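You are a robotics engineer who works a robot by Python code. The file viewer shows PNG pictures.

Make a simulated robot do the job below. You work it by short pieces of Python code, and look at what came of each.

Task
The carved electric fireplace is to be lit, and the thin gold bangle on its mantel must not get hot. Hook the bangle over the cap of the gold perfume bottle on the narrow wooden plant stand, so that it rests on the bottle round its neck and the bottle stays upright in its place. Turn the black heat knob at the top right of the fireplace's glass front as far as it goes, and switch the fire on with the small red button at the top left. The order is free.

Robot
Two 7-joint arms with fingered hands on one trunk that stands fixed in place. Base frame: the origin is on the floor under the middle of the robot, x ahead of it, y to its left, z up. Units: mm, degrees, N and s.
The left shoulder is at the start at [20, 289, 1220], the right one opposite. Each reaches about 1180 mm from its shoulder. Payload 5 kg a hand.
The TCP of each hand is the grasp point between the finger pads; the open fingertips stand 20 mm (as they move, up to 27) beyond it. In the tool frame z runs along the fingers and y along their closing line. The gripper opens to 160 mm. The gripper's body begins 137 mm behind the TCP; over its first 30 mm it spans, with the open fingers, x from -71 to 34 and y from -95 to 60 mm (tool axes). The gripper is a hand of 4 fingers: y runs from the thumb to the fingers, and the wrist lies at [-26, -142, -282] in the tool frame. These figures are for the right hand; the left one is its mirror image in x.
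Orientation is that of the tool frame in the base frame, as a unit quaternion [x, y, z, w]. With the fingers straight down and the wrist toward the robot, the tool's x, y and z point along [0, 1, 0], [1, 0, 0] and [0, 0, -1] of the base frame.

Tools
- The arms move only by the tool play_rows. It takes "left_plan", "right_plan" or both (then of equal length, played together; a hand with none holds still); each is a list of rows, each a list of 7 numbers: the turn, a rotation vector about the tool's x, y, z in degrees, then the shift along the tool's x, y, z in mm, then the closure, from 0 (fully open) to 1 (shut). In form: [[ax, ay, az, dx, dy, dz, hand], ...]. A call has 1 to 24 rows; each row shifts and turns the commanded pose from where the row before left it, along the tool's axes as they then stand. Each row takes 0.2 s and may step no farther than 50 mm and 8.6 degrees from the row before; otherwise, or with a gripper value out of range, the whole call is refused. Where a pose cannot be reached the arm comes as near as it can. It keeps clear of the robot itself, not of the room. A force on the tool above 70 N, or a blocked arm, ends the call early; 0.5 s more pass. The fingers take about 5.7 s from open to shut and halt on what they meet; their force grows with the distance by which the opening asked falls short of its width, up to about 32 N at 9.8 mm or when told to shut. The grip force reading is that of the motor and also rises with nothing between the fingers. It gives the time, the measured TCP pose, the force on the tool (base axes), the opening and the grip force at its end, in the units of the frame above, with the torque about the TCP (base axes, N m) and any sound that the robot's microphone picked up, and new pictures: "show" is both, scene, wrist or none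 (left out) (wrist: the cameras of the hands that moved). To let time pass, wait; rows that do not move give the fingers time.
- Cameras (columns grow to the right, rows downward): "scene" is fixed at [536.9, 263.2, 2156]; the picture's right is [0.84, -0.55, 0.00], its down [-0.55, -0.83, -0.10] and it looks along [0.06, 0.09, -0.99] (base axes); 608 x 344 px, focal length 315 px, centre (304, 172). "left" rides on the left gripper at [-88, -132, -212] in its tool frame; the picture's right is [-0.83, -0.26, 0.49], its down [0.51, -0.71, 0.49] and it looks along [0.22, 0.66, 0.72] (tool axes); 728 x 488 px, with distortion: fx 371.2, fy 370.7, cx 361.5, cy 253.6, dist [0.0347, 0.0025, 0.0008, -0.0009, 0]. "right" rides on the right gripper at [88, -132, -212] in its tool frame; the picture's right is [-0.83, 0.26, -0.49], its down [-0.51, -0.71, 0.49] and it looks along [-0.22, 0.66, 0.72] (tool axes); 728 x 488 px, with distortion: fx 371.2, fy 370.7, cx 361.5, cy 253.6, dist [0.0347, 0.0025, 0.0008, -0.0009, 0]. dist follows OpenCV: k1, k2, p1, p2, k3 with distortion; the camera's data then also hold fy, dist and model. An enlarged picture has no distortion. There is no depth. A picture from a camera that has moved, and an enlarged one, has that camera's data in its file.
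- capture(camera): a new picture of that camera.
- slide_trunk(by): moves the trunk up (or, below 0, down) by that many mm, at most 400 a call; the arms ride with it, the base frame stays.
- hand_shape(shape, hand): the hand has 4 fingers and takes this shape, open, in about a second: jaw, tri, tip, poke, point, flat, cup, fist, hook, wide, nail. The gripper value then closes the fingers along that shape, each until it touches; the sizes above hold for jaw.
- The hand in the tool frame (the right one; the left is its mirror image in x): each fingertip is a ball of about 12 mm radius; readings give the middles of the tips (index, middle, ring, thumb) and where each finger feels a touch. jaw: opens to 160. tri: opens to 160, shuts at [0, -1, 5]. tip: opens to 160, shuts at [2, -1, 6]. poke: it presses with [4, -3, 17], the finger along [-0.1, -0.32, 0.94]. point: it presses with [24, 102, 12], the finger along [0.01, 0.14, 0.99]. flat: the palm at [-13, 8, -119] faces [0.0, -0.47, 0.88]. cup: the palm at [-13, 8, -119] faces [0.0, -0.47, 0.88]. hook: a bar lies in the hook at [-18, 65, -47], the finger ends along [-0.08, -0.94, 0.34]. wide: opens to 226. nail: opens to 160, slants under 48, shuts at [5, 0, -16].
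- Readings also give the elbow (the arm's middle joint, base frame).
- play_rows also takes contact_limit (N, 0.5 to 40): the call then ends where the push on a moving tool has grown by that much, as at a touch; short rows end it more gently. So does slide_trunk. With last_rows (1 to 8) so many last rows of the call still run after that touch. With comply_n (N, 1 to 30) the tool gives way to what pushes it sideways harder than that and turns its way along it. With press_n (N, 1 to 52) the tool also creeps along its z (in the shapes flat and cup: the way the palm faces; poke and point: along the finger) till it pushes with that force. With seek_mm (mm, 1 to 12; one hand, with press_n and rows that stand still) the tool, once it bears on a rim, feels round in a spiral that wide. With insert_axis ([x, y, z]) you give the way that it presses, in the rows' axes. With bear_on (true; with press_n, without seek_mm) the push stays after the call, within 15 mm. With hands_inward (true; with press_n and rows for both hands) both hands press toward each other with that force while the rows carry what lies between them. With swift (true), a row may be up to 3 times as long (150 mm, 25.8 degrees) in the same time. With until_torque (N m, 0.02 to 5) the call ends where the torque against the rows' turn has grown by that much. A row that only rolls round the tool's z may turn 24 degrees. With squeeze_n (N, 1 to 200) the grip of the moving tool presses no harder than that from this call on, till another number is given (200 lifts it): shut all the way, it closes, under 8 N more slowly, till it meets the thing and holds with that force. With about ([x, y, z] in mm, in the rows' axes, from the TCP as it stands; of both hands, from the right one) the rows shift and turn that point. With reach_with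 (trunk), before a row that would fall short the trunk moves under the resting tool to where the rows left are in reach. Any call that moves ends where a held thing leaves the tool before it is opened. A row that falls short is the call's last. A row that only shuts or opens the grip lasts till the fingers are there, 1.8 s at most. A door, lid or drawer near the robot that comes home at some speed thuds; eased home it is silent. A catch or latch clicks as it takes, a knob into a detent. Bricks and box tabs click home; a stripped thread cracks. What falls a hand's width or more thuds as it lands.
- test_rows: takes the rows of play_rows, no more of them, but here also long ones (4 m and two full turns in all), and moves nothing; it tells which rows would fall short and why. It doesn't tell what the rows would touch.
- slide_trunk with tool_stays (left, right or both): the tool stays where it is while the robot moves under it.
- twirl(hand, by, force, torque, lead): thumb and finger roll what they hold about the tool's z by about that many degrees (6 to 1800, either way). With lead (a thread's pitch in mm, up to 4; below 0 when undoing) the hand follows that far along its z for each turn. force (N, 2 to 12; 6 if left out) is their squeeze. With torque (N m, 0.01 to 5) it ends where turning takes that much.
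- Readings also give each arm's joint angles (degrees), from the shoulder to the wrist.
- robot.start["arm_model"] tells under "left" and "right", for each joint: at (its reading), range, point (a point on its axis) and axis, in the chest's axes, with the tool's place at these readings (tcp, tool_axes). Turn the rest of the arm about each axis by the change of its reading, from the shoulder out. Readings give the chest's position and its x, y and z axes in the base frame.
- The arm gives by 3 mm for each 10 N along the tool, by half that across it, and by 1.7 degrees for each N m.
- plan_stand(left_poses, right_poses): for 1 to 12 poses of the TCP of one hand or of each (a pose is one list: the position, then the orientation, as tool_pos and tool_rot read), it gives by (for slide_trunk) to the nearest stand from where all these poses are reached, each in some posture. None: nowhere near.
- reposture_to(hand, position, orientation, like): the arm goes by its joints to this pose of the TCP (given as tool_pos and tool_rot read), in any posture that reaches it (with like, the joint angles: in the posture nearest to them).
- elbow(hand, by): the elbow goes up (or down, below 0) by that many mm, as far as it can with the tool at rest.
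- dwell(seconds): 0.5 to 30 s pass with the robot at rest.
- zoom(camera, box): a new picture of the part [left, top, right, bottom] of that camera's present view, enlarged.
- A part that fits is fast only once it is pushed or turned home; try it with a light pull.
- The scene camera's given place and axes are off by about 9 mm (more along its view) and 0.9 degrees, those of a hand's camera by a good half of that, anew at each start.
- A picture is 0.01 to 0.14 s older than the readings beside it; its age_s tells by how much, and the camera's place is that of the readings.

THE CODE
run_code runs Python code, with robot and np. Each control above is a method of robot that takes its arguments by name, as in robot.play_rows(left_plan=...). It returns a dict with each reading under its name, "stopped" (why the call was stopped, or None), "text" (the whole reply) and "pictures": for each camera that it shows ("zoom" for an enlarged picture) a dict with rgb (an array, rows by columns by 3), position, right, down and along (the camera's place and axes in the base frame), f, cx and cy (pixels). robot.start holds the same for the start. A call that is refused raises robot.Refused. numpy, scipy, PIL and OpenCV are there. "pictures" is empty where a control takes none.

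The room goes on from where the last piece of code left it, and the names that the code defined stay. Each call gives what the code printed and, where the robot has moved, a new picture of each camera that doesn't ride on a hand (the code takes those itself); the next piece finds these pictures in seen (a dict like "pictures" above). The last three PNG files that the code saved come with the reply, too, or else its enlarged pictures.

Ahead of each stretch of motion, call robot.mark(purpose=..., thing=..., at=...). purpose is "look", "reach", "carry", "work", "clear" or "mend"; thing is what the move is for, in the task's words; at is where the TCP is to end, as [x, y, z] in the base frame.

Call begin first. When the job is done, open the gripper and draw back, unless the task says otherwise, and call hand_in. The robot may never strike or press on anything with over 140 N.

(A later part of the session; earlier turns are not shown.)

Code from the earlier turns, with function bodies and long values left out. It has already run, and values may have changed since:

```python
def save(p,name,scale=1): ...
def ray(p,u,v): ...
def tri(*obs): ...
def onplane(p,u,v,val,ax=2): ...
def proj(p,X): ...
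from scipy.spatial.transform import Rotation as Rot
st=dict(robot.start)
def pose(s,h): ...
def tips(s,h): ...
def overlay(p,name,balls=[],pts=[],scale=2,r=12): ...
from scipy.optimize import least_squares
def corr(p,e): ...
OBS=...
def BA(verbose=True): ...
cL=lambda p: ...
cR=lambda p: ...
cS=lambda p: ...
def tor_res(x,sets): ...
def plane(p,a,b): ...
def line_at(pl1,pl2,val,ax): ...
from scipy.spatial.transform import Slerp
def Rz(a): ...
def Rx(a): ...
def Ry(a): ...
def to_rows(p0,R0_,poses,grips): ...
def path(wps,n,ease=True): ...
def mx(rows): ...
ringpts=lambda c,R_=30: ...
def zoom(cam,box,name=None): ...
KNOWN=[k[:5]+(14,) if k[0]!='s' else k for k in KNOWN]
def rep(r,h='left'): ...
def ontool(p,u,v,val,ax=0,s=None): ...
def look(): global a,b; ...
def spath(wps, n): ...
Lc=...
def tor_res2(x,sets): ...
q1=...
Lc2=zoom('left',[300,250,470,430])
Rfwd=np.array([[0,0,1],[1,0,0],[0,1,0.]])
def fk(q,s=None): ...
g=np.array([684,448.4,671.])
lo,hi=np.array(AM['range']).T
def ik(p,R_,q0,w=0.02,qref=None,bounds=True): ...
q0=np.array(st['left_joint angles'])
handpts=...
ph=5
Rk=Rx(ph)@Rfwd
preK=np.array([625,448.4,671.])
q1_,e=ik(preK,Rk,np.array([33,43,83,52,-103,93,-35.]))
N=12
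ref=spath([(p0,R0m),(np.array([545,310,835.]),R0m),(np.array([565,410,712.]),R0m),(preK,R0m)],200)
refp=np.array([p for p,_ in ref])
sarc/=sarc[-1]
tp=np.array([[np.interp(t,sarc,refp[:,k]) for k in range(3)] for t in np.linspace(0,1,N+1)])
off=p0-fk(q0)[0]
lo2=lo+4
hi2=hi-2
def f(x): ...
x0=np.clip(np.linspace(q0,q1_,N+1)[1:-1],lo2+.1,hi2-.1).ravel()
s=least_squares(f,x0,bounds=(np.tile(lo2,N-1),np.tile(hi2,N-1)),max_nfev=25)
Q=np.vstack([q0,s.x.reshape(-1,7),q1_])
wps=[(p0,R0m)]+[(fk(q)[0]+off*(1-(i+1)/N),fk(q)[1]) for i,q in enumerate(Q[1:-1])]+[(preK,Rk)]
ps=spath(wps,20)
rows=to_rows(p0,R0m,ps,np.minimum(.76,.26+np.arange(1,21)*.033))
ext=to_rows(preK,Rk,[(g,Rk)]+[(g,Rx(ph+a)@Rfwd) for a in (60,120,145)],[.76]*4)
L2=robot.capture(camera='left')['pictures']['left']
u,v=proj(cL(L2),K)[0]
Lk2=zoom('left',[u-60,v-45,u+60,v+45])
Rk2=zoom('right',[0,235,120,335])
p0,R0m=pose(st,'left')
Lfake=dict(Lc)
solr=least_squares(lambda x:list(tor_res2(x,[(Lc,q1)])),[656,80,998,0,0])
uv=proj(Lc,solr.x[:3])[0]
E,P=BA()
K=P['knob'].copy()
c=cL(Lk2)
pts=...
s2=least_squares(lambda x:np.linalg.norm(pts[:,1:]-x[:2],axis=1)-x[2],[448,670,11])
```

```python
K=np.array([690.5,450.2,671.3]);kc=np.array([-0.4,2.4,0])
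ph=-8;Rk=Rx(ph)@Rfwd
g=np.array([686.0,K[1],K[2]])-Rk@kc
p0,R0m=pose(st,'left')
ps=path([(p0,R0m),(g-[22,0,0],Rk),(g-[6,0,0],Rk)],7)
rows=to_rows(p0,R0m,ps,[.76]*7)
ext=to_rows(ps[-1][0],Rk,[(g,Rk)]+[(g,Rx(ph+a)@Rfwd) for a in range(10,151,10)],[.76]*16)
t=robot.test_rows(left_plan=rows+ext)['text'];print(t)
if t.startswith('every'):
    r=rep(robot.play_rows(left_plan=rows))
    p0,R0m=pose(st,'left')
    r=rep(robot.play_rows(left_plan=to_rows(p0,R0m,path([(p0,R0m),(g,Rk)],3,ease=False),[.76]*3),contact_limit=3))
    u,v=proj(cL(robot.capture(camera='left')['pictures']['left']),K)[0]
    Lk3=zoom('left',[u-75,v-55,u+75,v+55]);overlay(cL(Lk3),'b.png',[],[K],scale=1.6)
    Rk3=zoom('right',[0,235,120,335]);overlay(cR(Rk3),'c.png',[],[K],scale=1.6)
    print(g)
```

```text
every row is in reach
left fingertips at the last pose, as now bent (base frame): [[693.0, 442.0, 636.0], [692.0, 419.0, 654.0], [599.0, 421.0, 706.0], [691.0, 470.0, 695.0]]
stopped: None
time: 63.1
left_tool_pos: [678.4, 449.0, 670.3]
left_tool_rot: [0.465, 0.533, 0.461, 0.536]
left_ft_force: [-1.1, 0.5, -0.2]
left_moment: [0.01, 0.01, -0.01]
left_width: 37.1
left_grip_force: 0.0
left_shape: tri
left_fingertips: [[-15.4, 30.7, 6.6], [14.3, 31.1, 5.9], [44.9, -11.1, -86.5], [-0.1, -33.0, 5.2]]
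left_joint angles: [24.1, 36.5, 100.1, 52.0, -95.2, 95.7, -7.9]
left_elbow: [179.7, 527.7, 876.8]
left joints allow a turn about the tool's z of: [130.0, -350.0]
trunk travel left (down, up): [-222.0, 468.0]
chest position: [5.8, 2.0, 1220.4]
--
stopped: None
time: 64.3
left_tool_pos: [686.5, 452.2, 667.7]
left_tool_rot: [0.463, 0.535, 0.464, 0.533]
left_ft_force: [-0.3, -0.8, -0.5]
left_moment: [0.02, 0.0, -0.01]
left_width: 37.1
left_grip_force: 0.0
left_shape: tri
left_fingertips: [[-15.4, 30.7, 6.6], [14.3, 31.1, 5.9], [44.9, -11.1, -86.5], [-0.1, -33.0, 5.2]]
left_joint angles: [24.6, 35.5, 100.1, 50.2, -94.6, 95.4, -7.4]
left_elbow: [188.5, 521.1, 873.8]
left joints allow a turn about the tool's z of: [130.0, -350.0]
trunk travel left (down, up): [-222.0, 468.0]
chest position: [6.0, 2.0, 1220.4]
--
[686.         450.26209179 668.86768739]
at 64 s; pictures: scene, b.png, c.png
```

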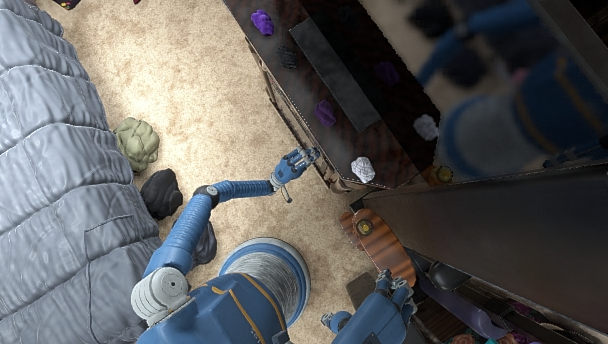

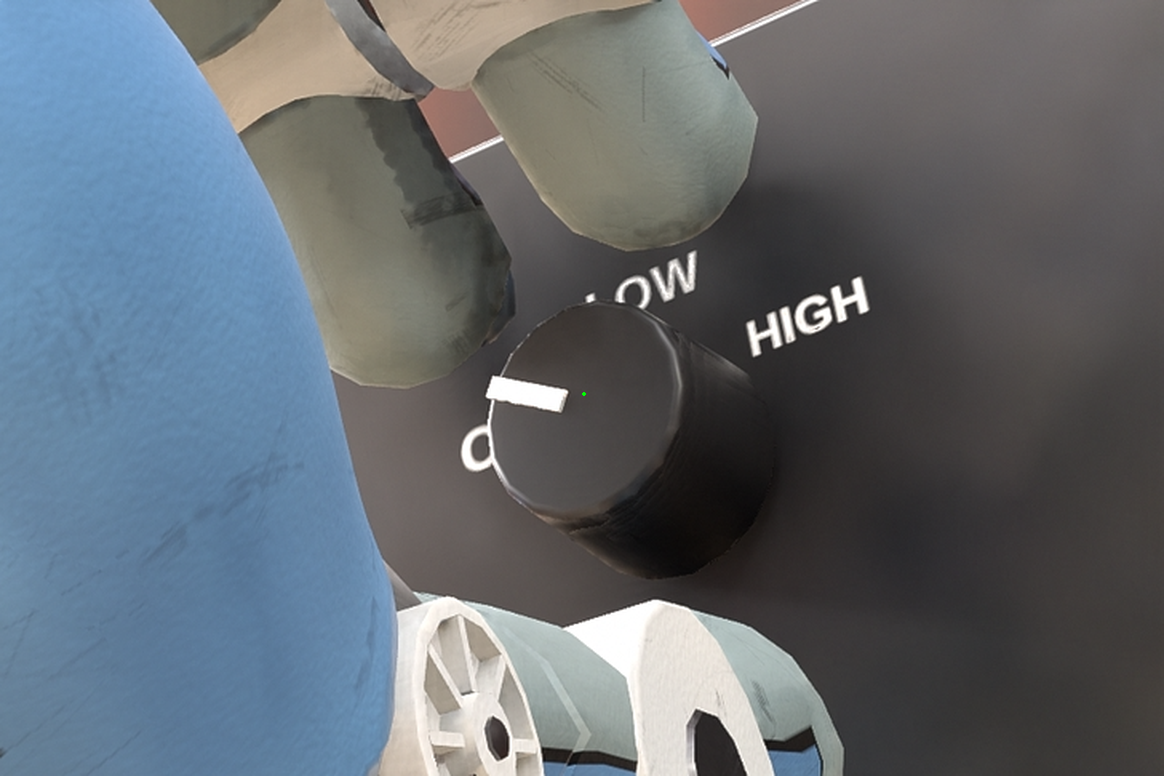

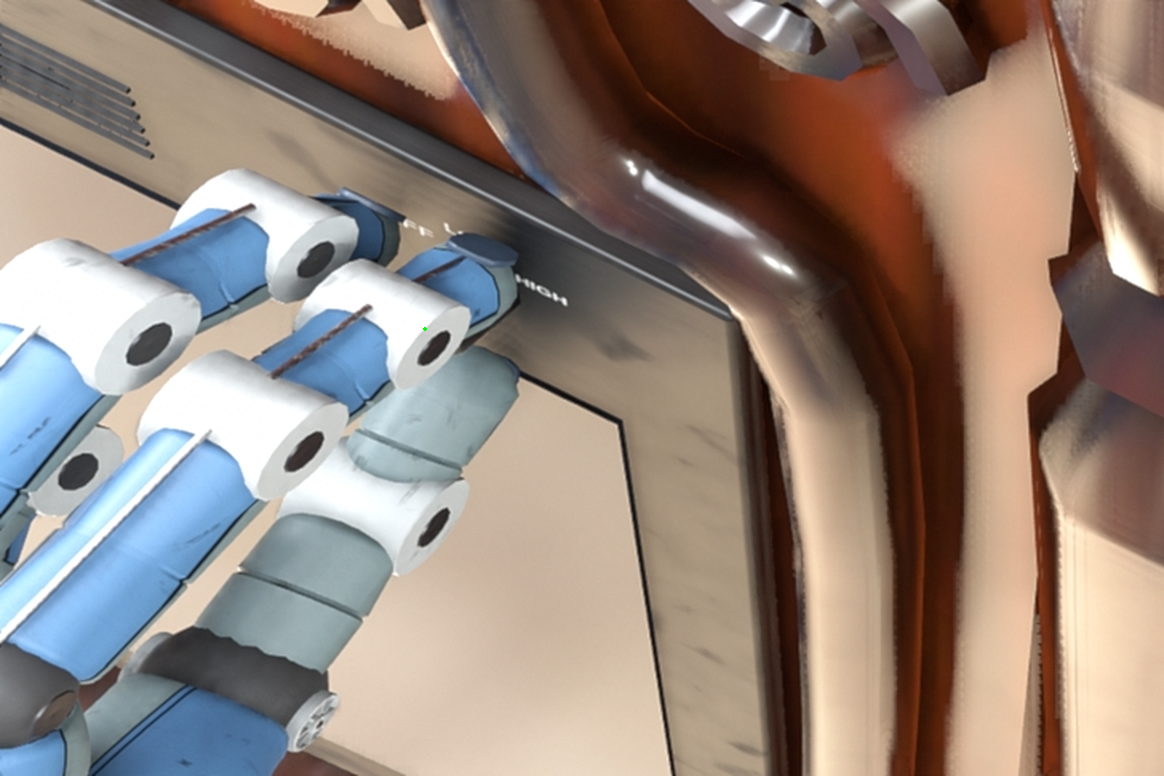

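```python
kt=ontool(cL(Lk3),586/1.6,410/1.6,4.0,2);print('knob in tool',kt)
d=np.clip(kt[:2]-kc[:2],-2,2)*0.8
robot.mark(purpose='work',thing='black heat knob',at=[686.0,450.0,671.0])
r=rep(robot.play_rows(left_plan=[[0,0,0,float(d[0]),float(d[1]),0,.80],[0,0,0,0,0,0,1.0],[0,0,0,0,0,0,1.0]],squeeze_n=10))
Lk3=zoom('left',[u-75,v-55,u+75,v+55]);save(Lk3,'b.png',1.6)
Rk3=zoom('right',[0,235,120,335]);save(Rk3,'c.png',1.6)
```

```text
knob in tool [-2.2  1.6  4. ]
stopped: None
time: 66.6
left_tool_pos: [688.1, 450.8, 666.8]
left_tool_rot: [0.462, 0.536, 0.464, 0.533]
left_ft_force: [-0.1, 0.2, 1.5]
left_mean force: [0.26, 0.79, 1.93]
left_moment: [0.03, -0.05, 0.04]
left_width: 12.1
left_grip_force: 6.7
left_shape: tri
left_fingertips: [[-15.1, 18.6, 6.0], [15.4, 17.9, 5.8], [45.6, -10.7, -97.9], [-0.2, -18.5, 4.0]]
left_touch: [[-7.9, 12.5, 7.3], [7.6, 10.4, 6.7], -, [-0.8, -6.6, 5.2]]
left_joint angles: [24.7, 35.4, 100.1, 50.0, -94.6, 95.4, -7.4]
left_elbow: [181.8, 518.0, 872.5]
left joints allow a turn about the tool's z of: [130.0, -350.0]
trunk travel left (down, up): [-222.0, 468.0]
chest position: [5.8, 2.0, 1220.4]
--
at 67 s; pictures: scene, b.png, c.png
```

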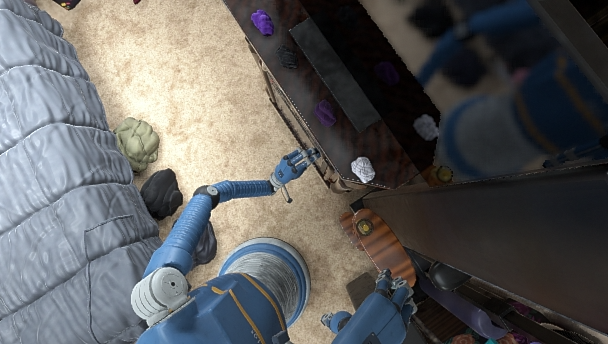

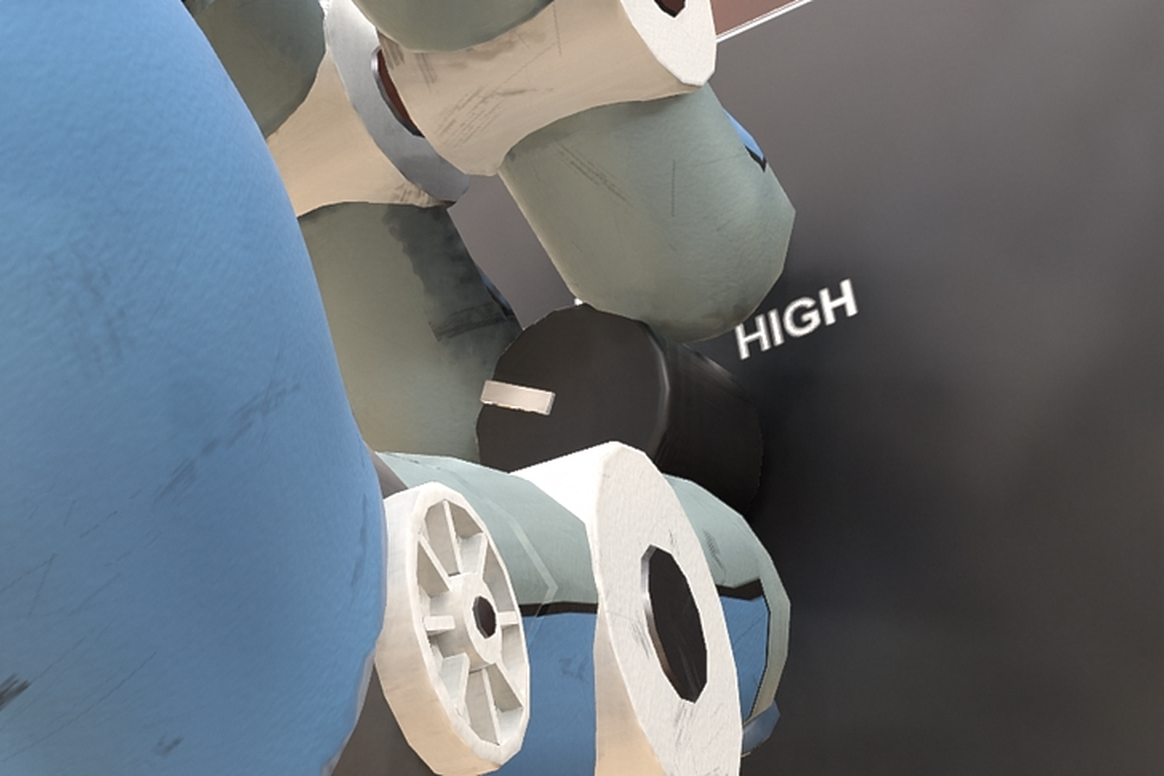

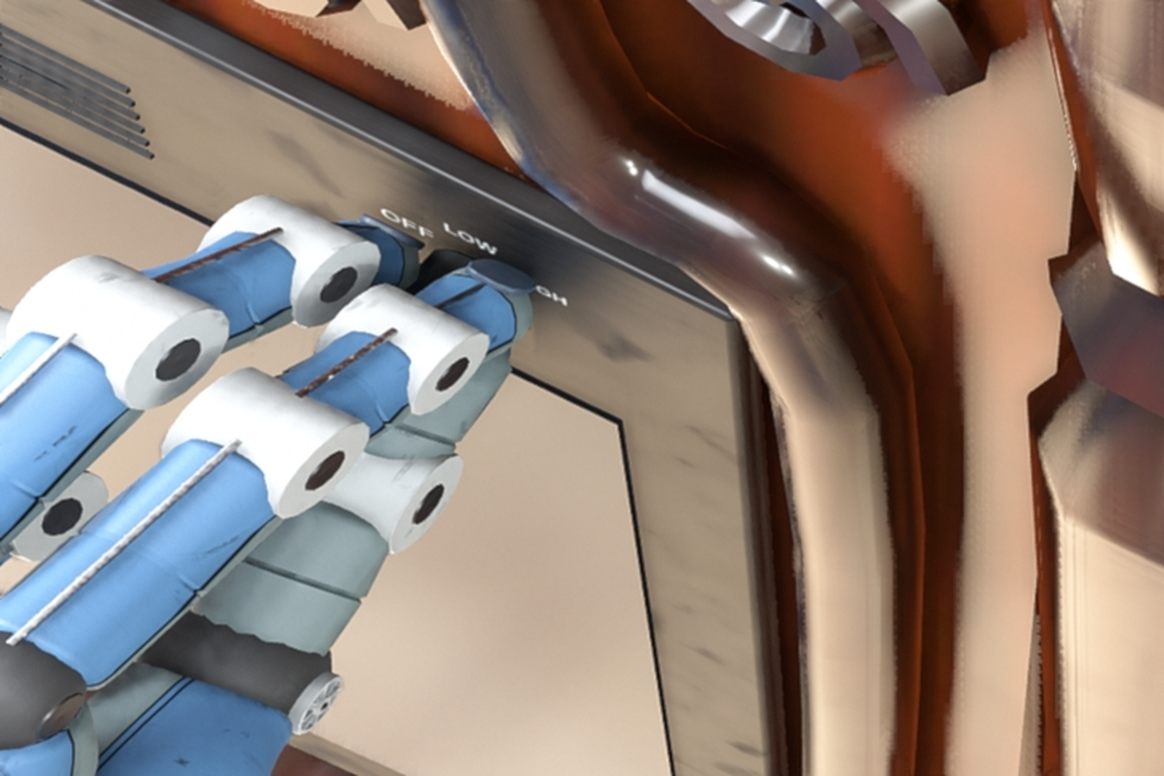

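```python
ab=[-0.8,4.0,0]
angs=[3,5]+[7]*13+[6,5]
r=rep(robot.play_rows(left_plan=[[0,0,a_,0,0,0,1.0] for a_ in angs],about=ab,until_torque=0.18))
def roll(): 
    R_=pose(st,'left')[1];return np.degrees(np.arctan2(-R_[1,1],R_[2,1]))
print('roll',roll())
Lk3=zoom('left',[u-75,v-55,u+75,v+55]);save(Lk3,'b.png',1.6)
Rk3=zoom('right',[0,235,120,335]);save(Rk3,'c.png',1.6)
```

```text
stopped: None
time: 70.4
left_tool_pos: [686.8, 452.5, 673.5]
left_tool_rot: [0.703, -0.073, 0.703, -0.078]
left_ft_force: [2.3, -0.7, -1.2]
left_moment: [0.0, 0.03, -0.07]
left_width: 11.6
left_grip_force: 9.8
left_shape: tri
left_fingertips: [[-15.1, 18.6, 6.0], [14.6, 17.4, 5.9], [44.7, -7.4, -103.1], [-0.4, -20.0, 4.2]]
left_touch: [[-7.8, 12.3, 7.0], [8.8, 10.1, 6.9], -, [0.0, -7.4, 4.8]]
left_joint angles: [40.6, 65.7, 86.3, 84.4, -121.1, 42.5, -94.0]
left_elbow: [157.7, 679.9, 1055.2]
left joints allow a turn about the tool's z of: [20.0, -360.0]
trunk travel left (down, up): [-222.0, 468.0]
chest position: [6.5, 4.1, 1219.8]
heard: click
--
roll 102.25993590734049
at 70 s; pictures: scene, b.png, c.png
```

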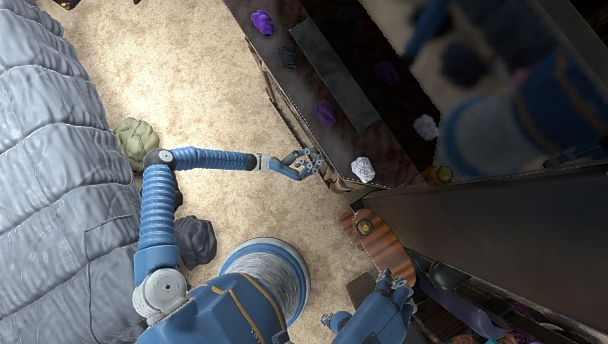

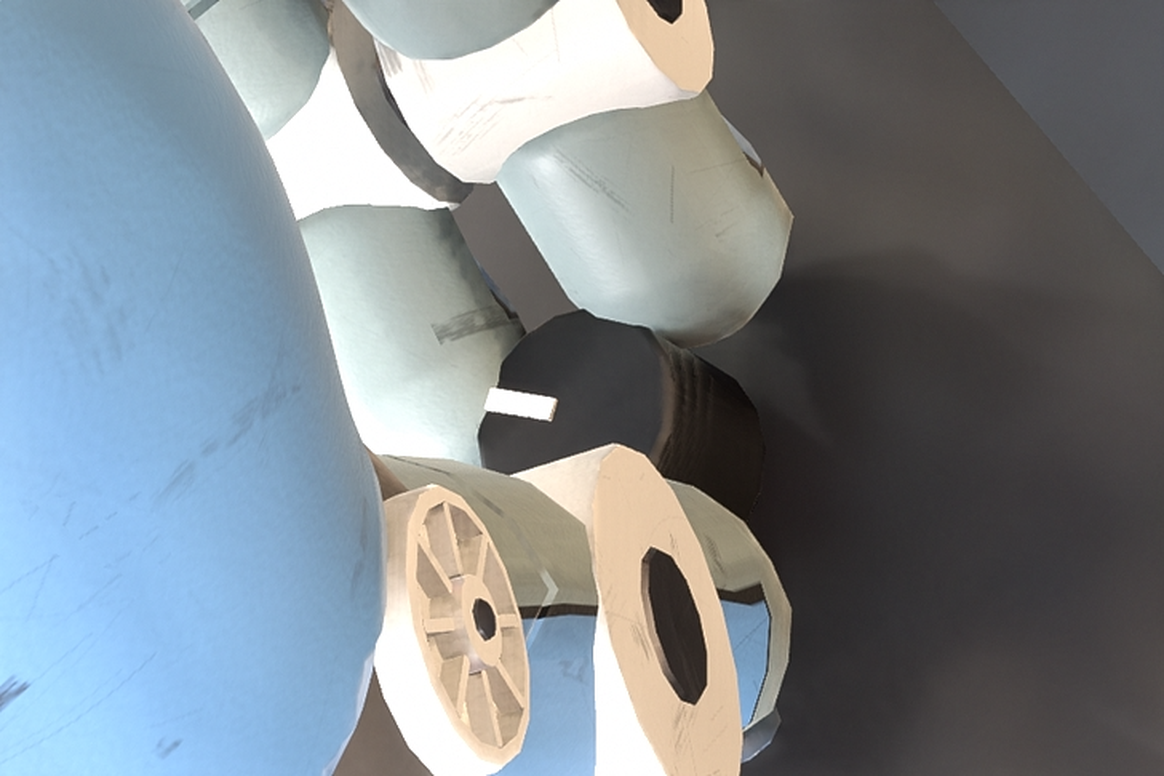

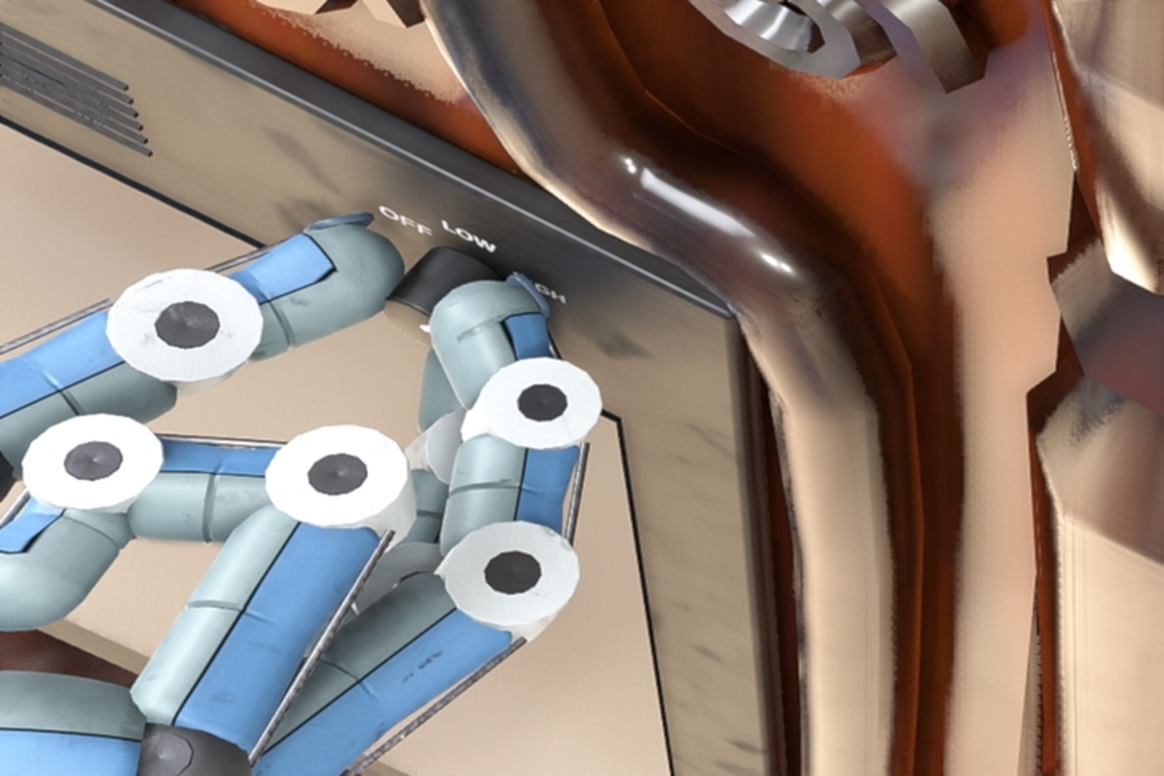

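```python
rows=[[0,0,2.5,0,0,0,1.0]]*9
print(robot.test_rows(left_plan=rows)['text'])
r=rep(robot.play_rows(left_plan=rows,about=[-0.3,3.6,0],until_torque=0.09))
print('roll',roll())
Lk3=zoom('left',[u-75,v-55,u+75,v+55]);save(Lk3,'b.png',1.6)
Rk3=zoom('right',[0,235,120,335]);save(Rk3,'c.png',1.6)
```

```text
every row is in reach
left fingertips at the last pose, as now bent (base frame): [[693.0, 446.0, 650.0], [693.0, 430.0, 676.0], [584.0, 433.0, 714.0], [691.0, 469.0, 684.0]]
stopped: stopped in row 9 (left hand): the torque grew by the amount asked; the commanded pose is now the measured one
time: 73.1
left_tool_pos: [688.0, 451.3, 674.8]
left_tool_rot: [0.675, -0.207, 0.677, -0.209]
left_ft_force: [-1.8, -0.3, 1.0]
left_moment: [-0.1, 0.01, -0.08]
left_width: 12.0
left_grip_force: 8.5
left_shape: tri
left_fingertips: [[-15.1, 18.6, 6.0], [16.9, 15.9, 5.8], [44.7, -7.4, -103.1], [-0.9, -19.1, 3.6]]
left_touch: [[-9.0, 12.1, 7.0], [6.0, 9.7, 8.4], -, [0.1, -7.3, 4.6]]
left_joint angles: [38.1, 68.9, 93.6, 93.7, -109.1, 23.1, -124.6]
left_elbow: [143.1, 692.7, 1069.8]
left joints allow a turn about the tool's z of: [0.0, -360.0]
trunk travel left (down, up): [-223.0, 467.0]
chest position: [6.0, 4.0, 1219.9]
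heard: click
stopped in row 9 (left hand): the torque grew by the amount asked; the commanded pose is now the measured one
--
roll 124.20526848798205
at 73 s; pictures: scene, b.png, c.png
```

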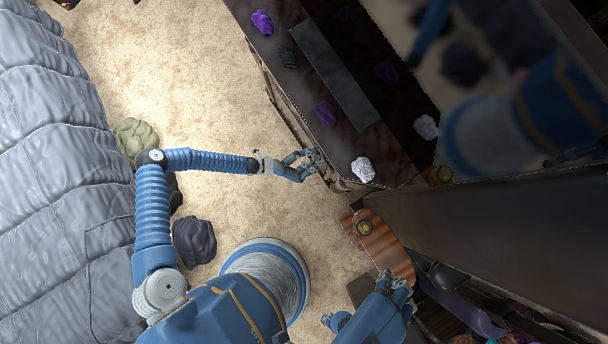

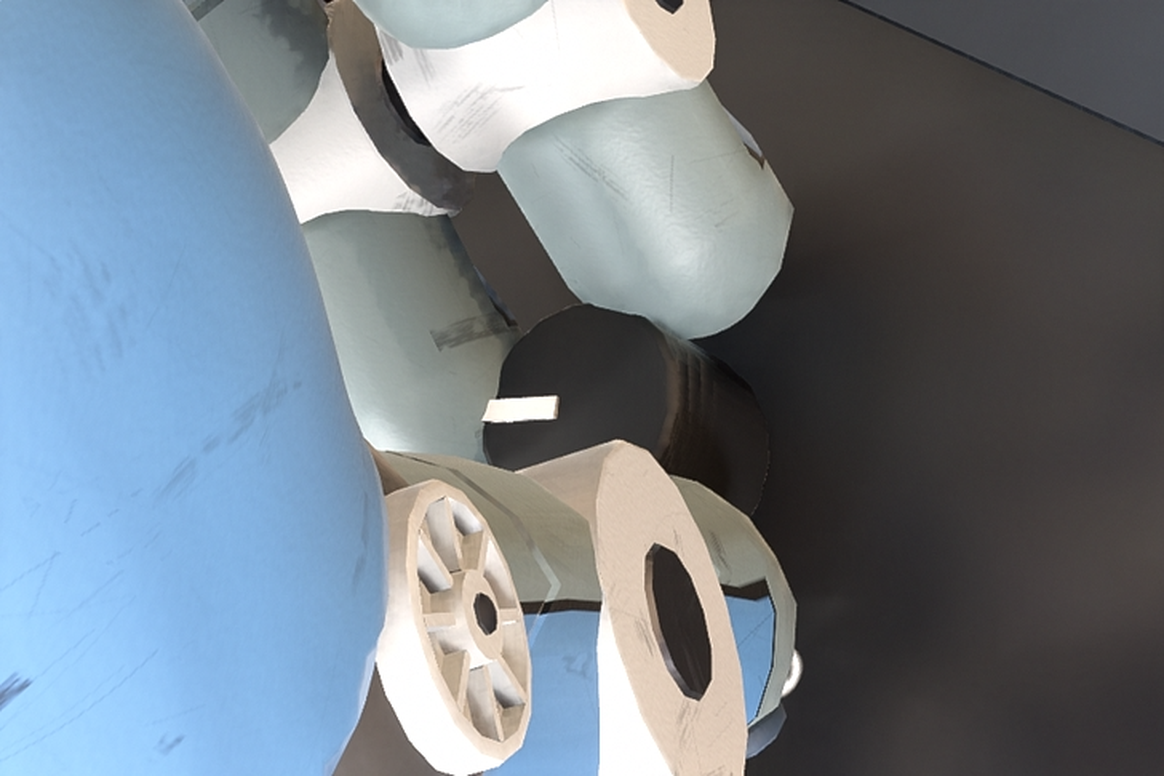

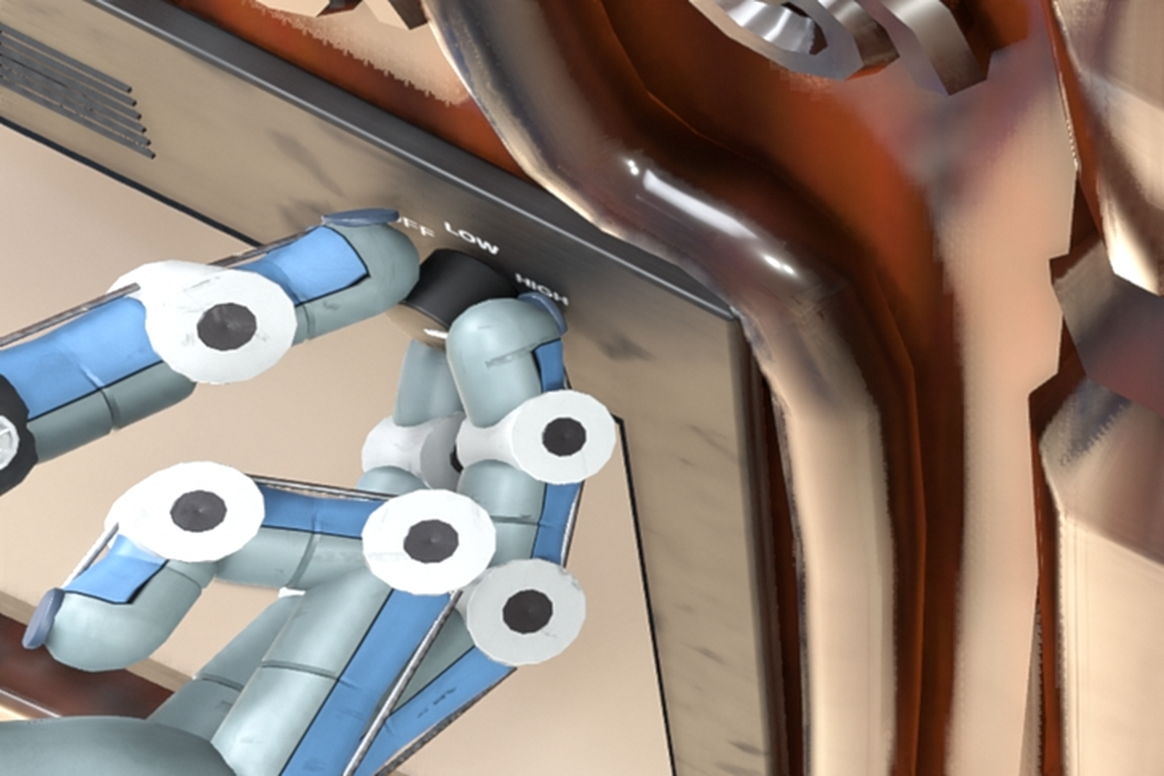

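```python
BT=np.array([705.5,871.0,672.0])
fd=np.array([0.1,-0.32,0.94]);fd/=np.linalg.norm(fd);pk=np.array([-4,-3,17.])
def align(a,b):
    v=np.cross(a,b);s=np.linalg.norm(v);return Rot.from_rotvec(v/s*np.arctan2(s,a@b)).as_matrix()
p0,R0m=pose(st,'left');q0=np.array(st['left_joint angles'])
back=p0-[65,0,0]
for ph in (100,124,140,155,170,185):
    for yaw in (0,10):
        Rb_=Rx(ph)@Rfwd;Rb_=Rz(yaw)@align(Rb_@fd,np.array([1.,0,0]))@Rb_
        gb=BT-Rb_@pk
        ps=[(back,R0m)]+spath([(back,R0m),((back+gb)/2-[45,0,0],Slerp([0,1],Rot.from_matrix([R0m,Rb_]))(.5).as_matrix()),(gb-[45,0,0],Rb_)],16)+[(gb,Rb_),(gb+[10,0,0],Rb_)]
        t=robot.test_rows(left_plan=to_rows(p0,R0m,ps,[.5]*len(ps)))['text'].split('\nleft fingertips')[0]
        q,e=ik(gb,Rb_,q0);print(ph,yaw,q.round(),round(e,1),t)
```

```text
100 0 [  48.   55.   68.    9. -146.   87.  -36.] 104.9 left hand would fall short: row 12, 13, 14, 15, 16, 17, 18, 19 (row 12: the arm is stretched; short by 18.0 mm and 1.0 degrees; no clear posture reaches the last pose from here; with reach_with the robot looks for a place from which the rows are in reach)
100 10 [  46.   54.   69.    9. -139.   83.  -35.] 72.5 left hand would fall short: row 13, 14, 15, 16, 17, 18, 19 (row 13: the arm is stretched; short by 18.0 mm and 1.0 degrees; no clear posture reaches the last pose from here; with reach_with the robot looks for a place from which the rows are in reach)
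124 0 [  54.   55.   56.    9. -152.   79.  -48.] 53.0 left hand would fall short: row 14, 15, 16, 17, 18, 19 (row 14: the arm is stretched; short by 18.0 mm and 1.0 degrees; no clear posture reaches the last pose from here; with reach_with the robot looks for a place from which the rows are in reach)
124 10 [  53.   54.   57.    9. -147.   76.  -45.] 22.9 left hand would fall short: row 16, 17, 18, 19 (row 16: the arm is stretched; short by 6.0 mm and 0.0 degrees; the last pose is in reach with the trunk moved by -100.0 mm; with reach_with the robot looks for a place from which the rows are in reach)
140 0 [  58.   54.   47.    9. -153.   73.  -55.] 15.0 left hand would fall short: row 18, 19 (row 18: the arm is stretched; short by 37.0 mm and 0.0 degrees; the last pose is in reach with the trunk moved by -100.0 mm; with reach_with the robot looks for a place from which the rows are in reach)
140 10 [  68.   62.   48.   33. -158.   56.  -54.] 0.0 every row is in reach
155 0 [  78.   63.   38.   40. -163.   47.  -64.] 0.0 every row is in reach
155 10 [  18.   69.  147.   67.  -88.  -37. -172.] 47.3 every row is in reach
170 0 [  48.   76.  100.   71.  -90.  -23. -172.] 46.7 every row is in reach
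170 10 [  36.   73.  118.   68.  -90.  -28. -172.] 9.7 every row is in reach
185 0 [  72.   74.   66.   69.  -92.  -15. -172.] 1.0 every row is in reach
185 10 [  54.   74.   91.   72. -121.  -26. -143.] 0.0 every row is in reach
at 73 s; pictures: scene
```

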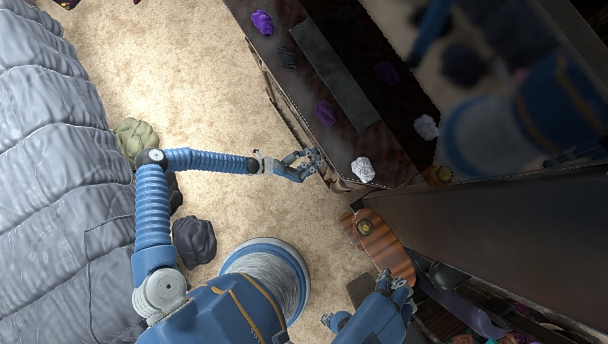

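```python
robot.mark(purpose='clear',thing='black heat knob',at=[float(x) for x in back.round(0)])
rows=[[0,0,0,0,0,0,.82]]+[[0,0,0,0,0,-d,gq] for d,gq in zip((4,11,17,17,11,5),(.80,.78,.76,.74,.72,.70))]
t=robot.test_rows(left_plan=rows)['text'];print(t)
r=rep(robot.play_rows(left_plan=rows))
Rk4=zoom('right',[0,240,90,310]);save(Rk4,'a.png',1.5)
uu,vv=proj(cL(robot.capture(camera='left')['pictures']['left']),K)[0]
Lk4=zoom('left',[uu-60,vv-45,uu+60,vv+45]);save(Lk4,'b.png',1.5)
Rb_=Rx(165)@Rfwd;Rb_=Rz(4)@align(Rb_@fd,np.array([1.,0,0]))@Rb_
gb=BT-Rb_@pk
robot.mark(purpose='reach',thing='small red button',at=[float(x) for x in gb.round(0)])
r=rep(robot.hand_shape(shape='poke',hand='left'))
print((np.array(st['left_fingertips'])@Rb_.T+gb).round())
L3=robot.capture(camera='left')['pictures']['left'];overlay(cL(L3),'c.png',tips(st,'left')[[0,3]],[],scale=1.6)
```

```text
every row is in reach
left fingertips at the last pose, as now bent (base frame): [[629.0, 445.0, 652.0], [629.0, 430.0, 679.0], [519.0, 432.0, 715.0], [626.0, 468.0, 685.0]]
stopped: None
time: 75.9
left_tool_pos: [621.7, 451.8, 674.1]
left_tool_rot: [0.675, -0.206, 0.676, -0.212]
left_ft_force: [-0.3, -0.5, 0.0]
left_moment: [-0.02, 0.05, -0.01]
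left_width: 47.7
left_grip_force: 0.2
left_shape: tri
left_fingertips: [[-16.1, 36.0, 6.2], [15.2, 36.2, 6.0], [45.4, -11.2, -88.0], [0.1, -37.9, 3.7]]
left_joint angles: [33.8, 73.6, 92.1, 100.8, -103.0, 27.6, -133.4]
left_elbow: [111.2, 709.2, 1092.2]
left joints allow a turn about the tool's z of: [0.0, -340.0]
trunk travel left (down, up): [-223.0, 467.0]
chest position: [6.4, 2.8, 1220.6]
--
stopped: None
time: 77.5
left_tool_pos: [621.6, 452.1, 674.6]
left_tool_rot: [0.674, -0.207, 0.677, -0.211]
left_ft_force: [-0.6, 0.9, -0.4]
left_moment: [0.02, -0.01, -0.03]
left_width: 0.0
left_grip_force: 0.1
left_shape: poke
left_fingertips: [[-3.8, 9.8, 7.3], [16.0, -5.1, -71.1], [45.3, -12.1, -82.4], [-20.6, 0.6, -56.9]]
left_joint angles: [33.7, 73.6, 92.1, 100.7, -103.1, 27.7, -133.4]
left_elbow: [107.8, 708.8, 1090.2]
trunk travel left (down, up): [-223.0, 467.0]
chest position: [6.3, 2.9, 1220.6]
--
[[693. 866. 664.]
 [627. 845. 708.]
 [623. 819. 726.]
 [632. 880. 690.]]
at 78 s; pictures: scene, a.png, b.png, c.png
```

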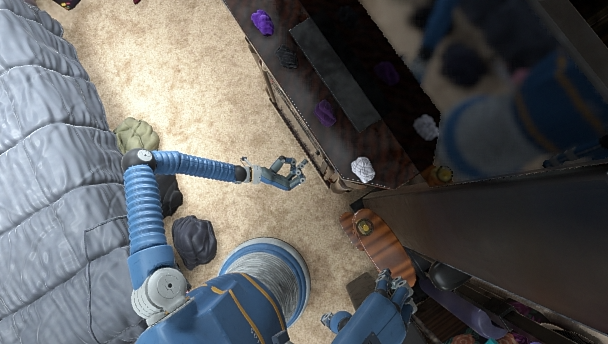

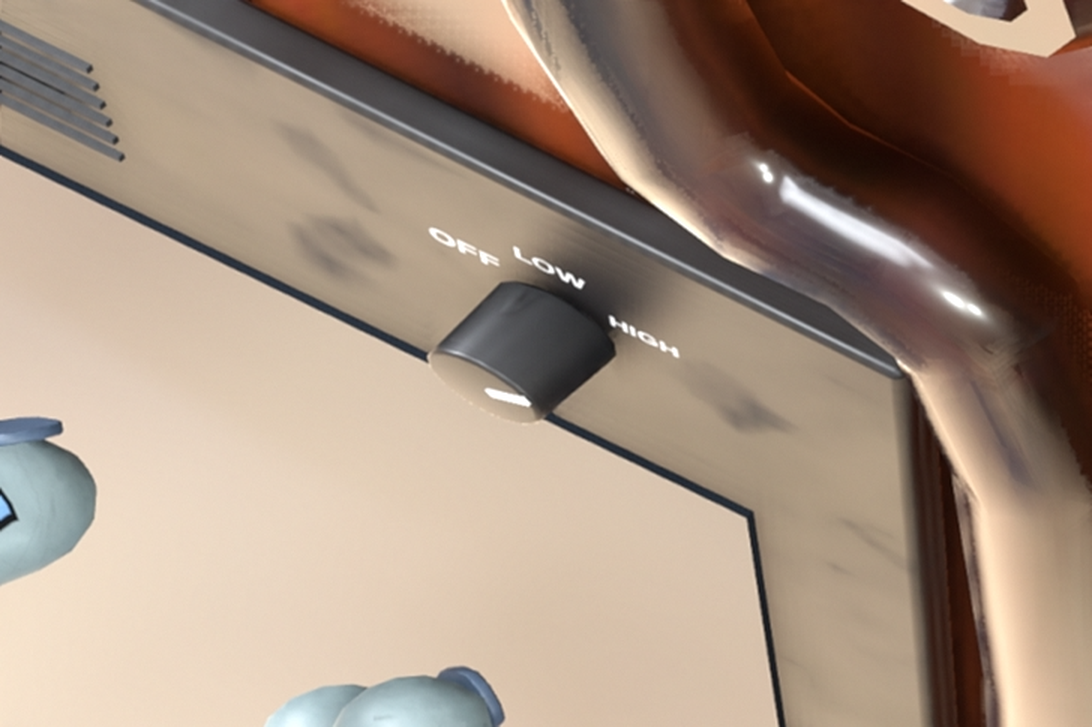

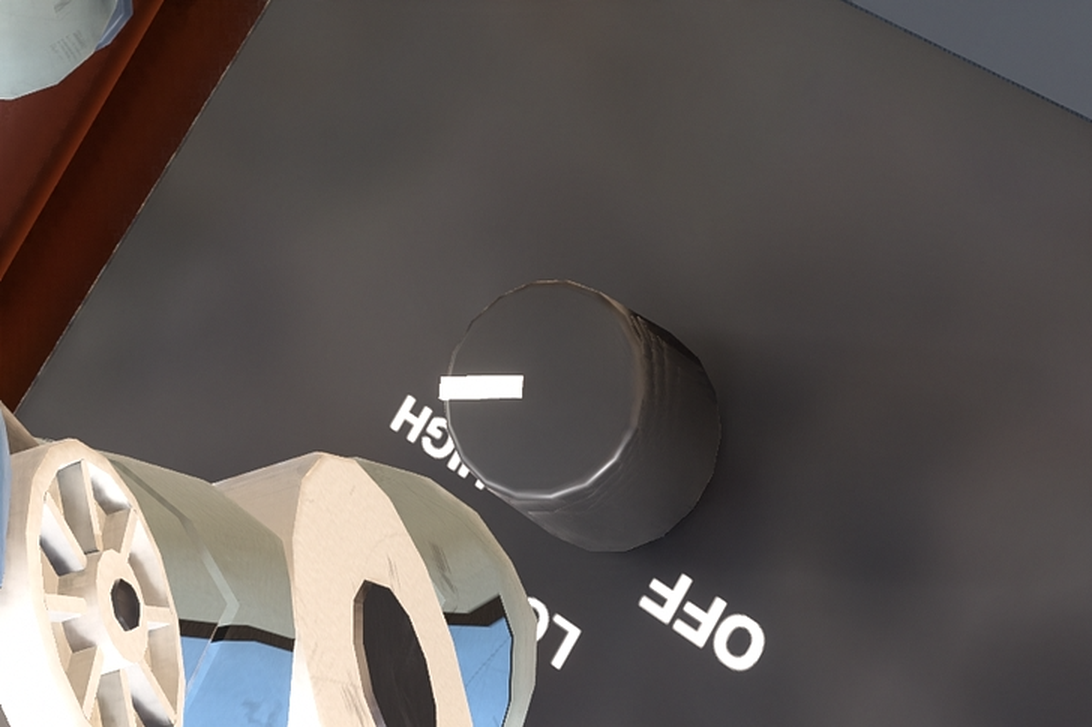

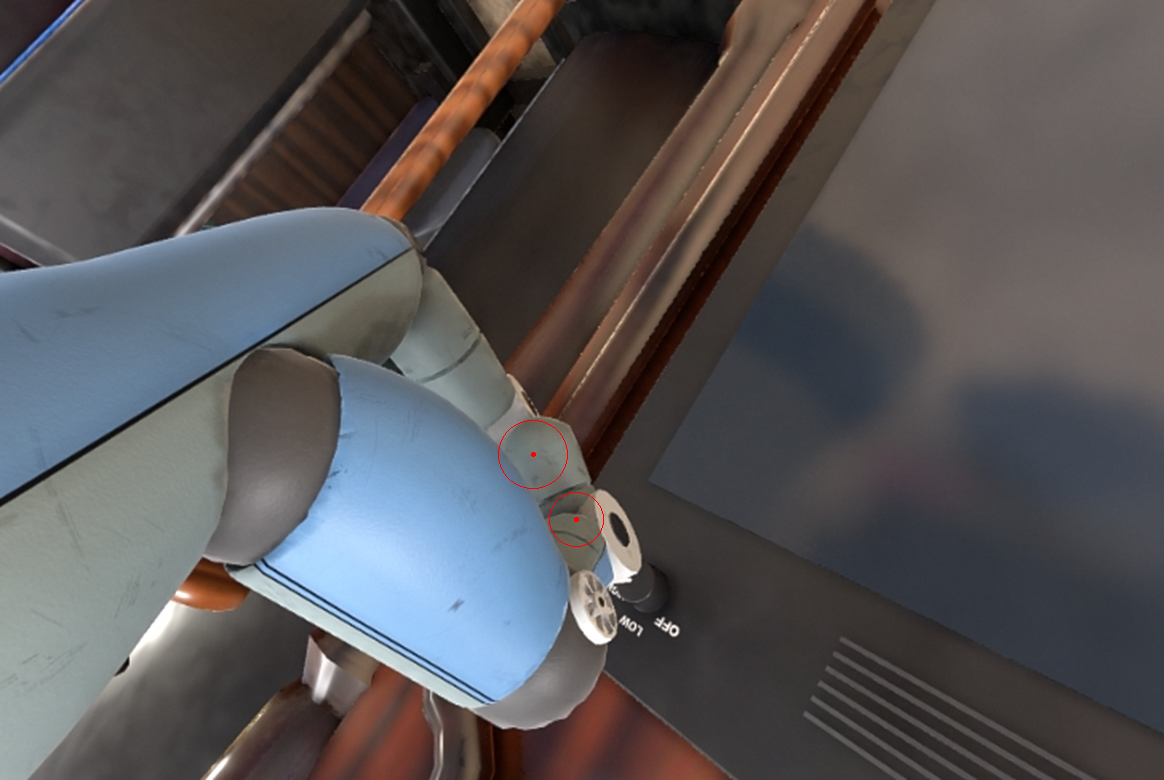

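```python
R3=robot.capture(camera='right')['pictures']['right']
pt,Rt_=pose(st,'left');T0=tips(st,'left')[0]
uu,vv=proj(cR(R3),T0)[0];print(uu,vv)
Rz3=zoom('right',[0,vv-35,95,vv+45]);overlay(cR(Rz3),'a.png',[T0],[pt+Rt_@pk],scale=1.6)
S3=robot.capture(camera='scene')['pictures']['scene'];uu,vv=proj(cS(S3),T0)[0]
Sz3=zoom('scene',[uu-55,vv-28,uu+45,vv+28]);overlay(cS(Sz3),'b.png',[T0],[pt+Rt_@pk,K],scale=2.2)
print(tri((cL(Lk4),543/1.5,388/1.5),(cL(Lk2),773/2,508/2)))
```

```text
14.800825320366187 303.6992982423155
(array([691.8, 450.2, 672.4]), [0.7, 0.7])
at 78 s; pictures: a.png, b.png
```

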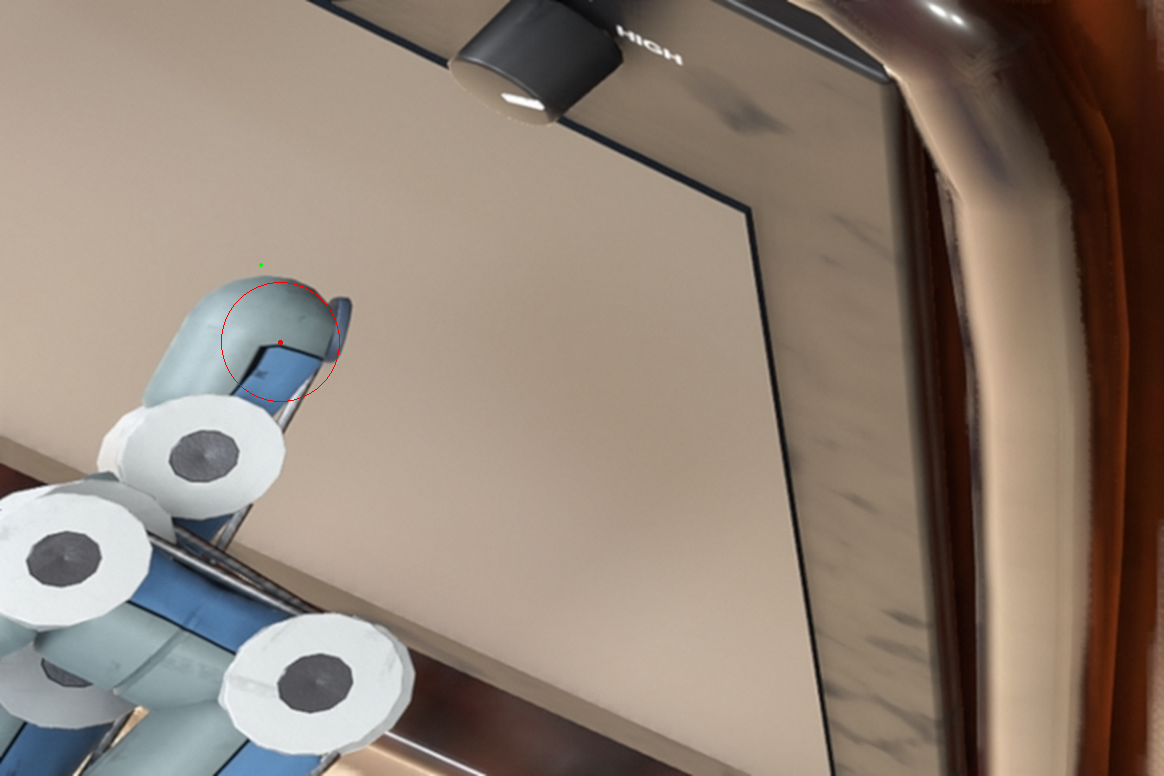

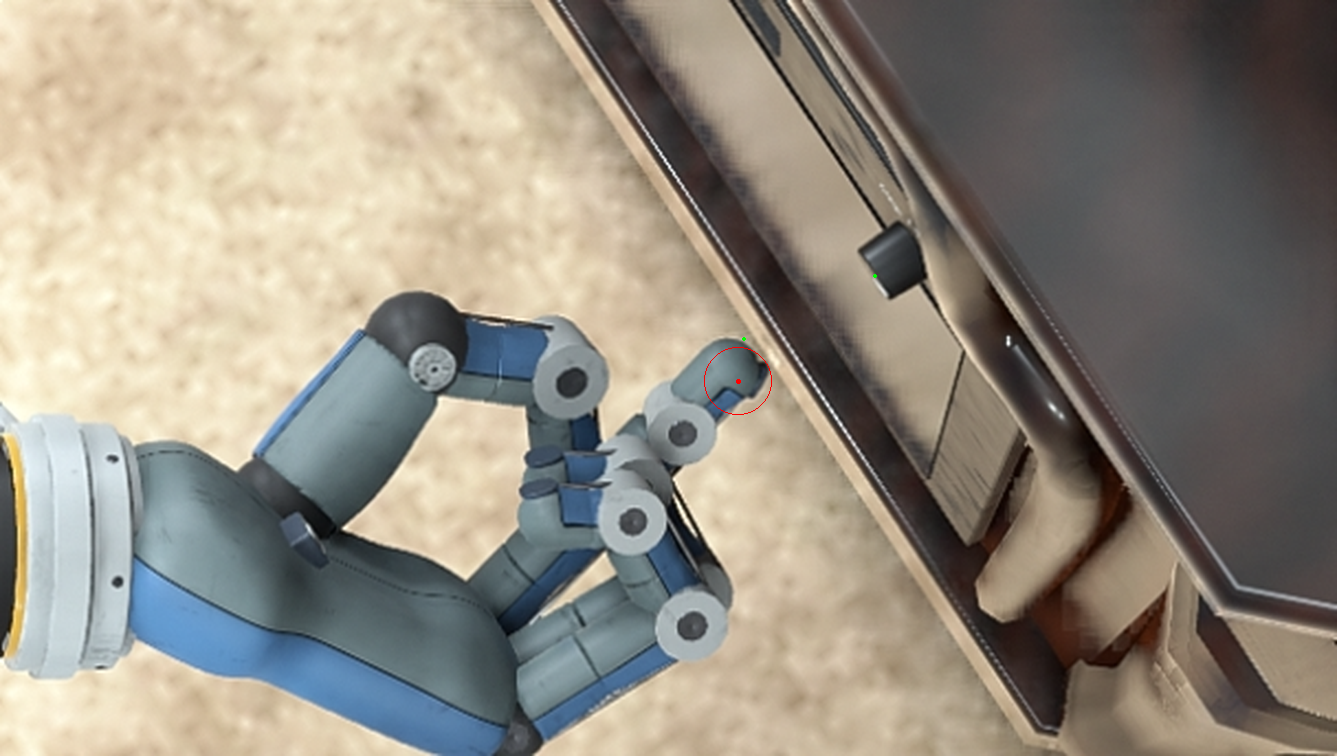

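```python
pk=np.array(st['left_fingertips'][0])+14*fd
gb=BT-Rb_@pk;preB=gb-[70,0,0]
p0,R0m=pose(st,'left')
print(proj(cL(L3),p0+R0m@(Rb_.T@(BT-preB)))*1.6)
ps=spath([(p0,R0m),((p0+preB)/2-[6,0,0],Slerp([0,1],Rot.from_matrix([R0m,Rb_]))(.5).as_matrix()),(preB,Rb_)],17)
rows=to_rows(p0,R0m,ps,[0]*17);print(mx(rows))
t=robot.test_rows(left_plan=rows+to_rows(preB,Rb_,[(gb-[35,0,0],Rb_),(gb,Rb_),(gb+[10,0,0],Rb_)],[0]*3))['text'];print(t)
if t.startswith('every'):
    r=rep(robot.play_rows(left_plan=rows))
    L4=robot.capture(camera='left')['pictures']['left'];overlay(cL(L4),'a.png',tips(st,'left')[[0]],[BT],scale=1.6)
    uu,vv=proj(cL(L4),BT)[0]
    Lr2=zoom('left',[uu-60,vv-45,uu+60,vv+45]);overlay(cL(Lr2),'b.png',[],[BT],scale=2)
```

```text
[[644.04955115 626.88564369]]
(np.float64(3.6), np.float64(33.3))
every row is in reach
left fingertips at the last pose, as now bent (base frame): [[702.0, 870.0, 673.0], [636.0, 849.0, 717.0], [633.0, 822.0, 733.0], [642.0, 883.0, 699.0]]
stopped: None
time: 82.9
left_tool_pos: [619.0, 868.6, 685.3]
left_tool_rot: [0.669, -0.47, 0.442, -0.37]
left_ft_force: [-0.1, 0.1, -0.4]
left_moment: [-0.03, 0.01, 0.03]
left_width: 0.0
left_grip_force: 0.0
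left_shape: poke
left_fingertips: [[-4.6, 1.3, 4.9], [15.7, -5.1, -73.3], [45.4, -10.2, -86.0], [-10.7, -4.5, -65.0]]
left_joint angles: [109.7, 68.6, 4.0, 69.9, -147.2, 23.6, -84.1]
left_elbow: [187.7, 703.4, 1246.9]
left joints allow a turn about the tool's z of: [40.0, -60.0]
trunk travel left (down, up): [-223.0, 467.0]
chest position: [7.0, 5.5, 1222.1]
--
at 83 s; pictures: scene, a.png, b.png
```

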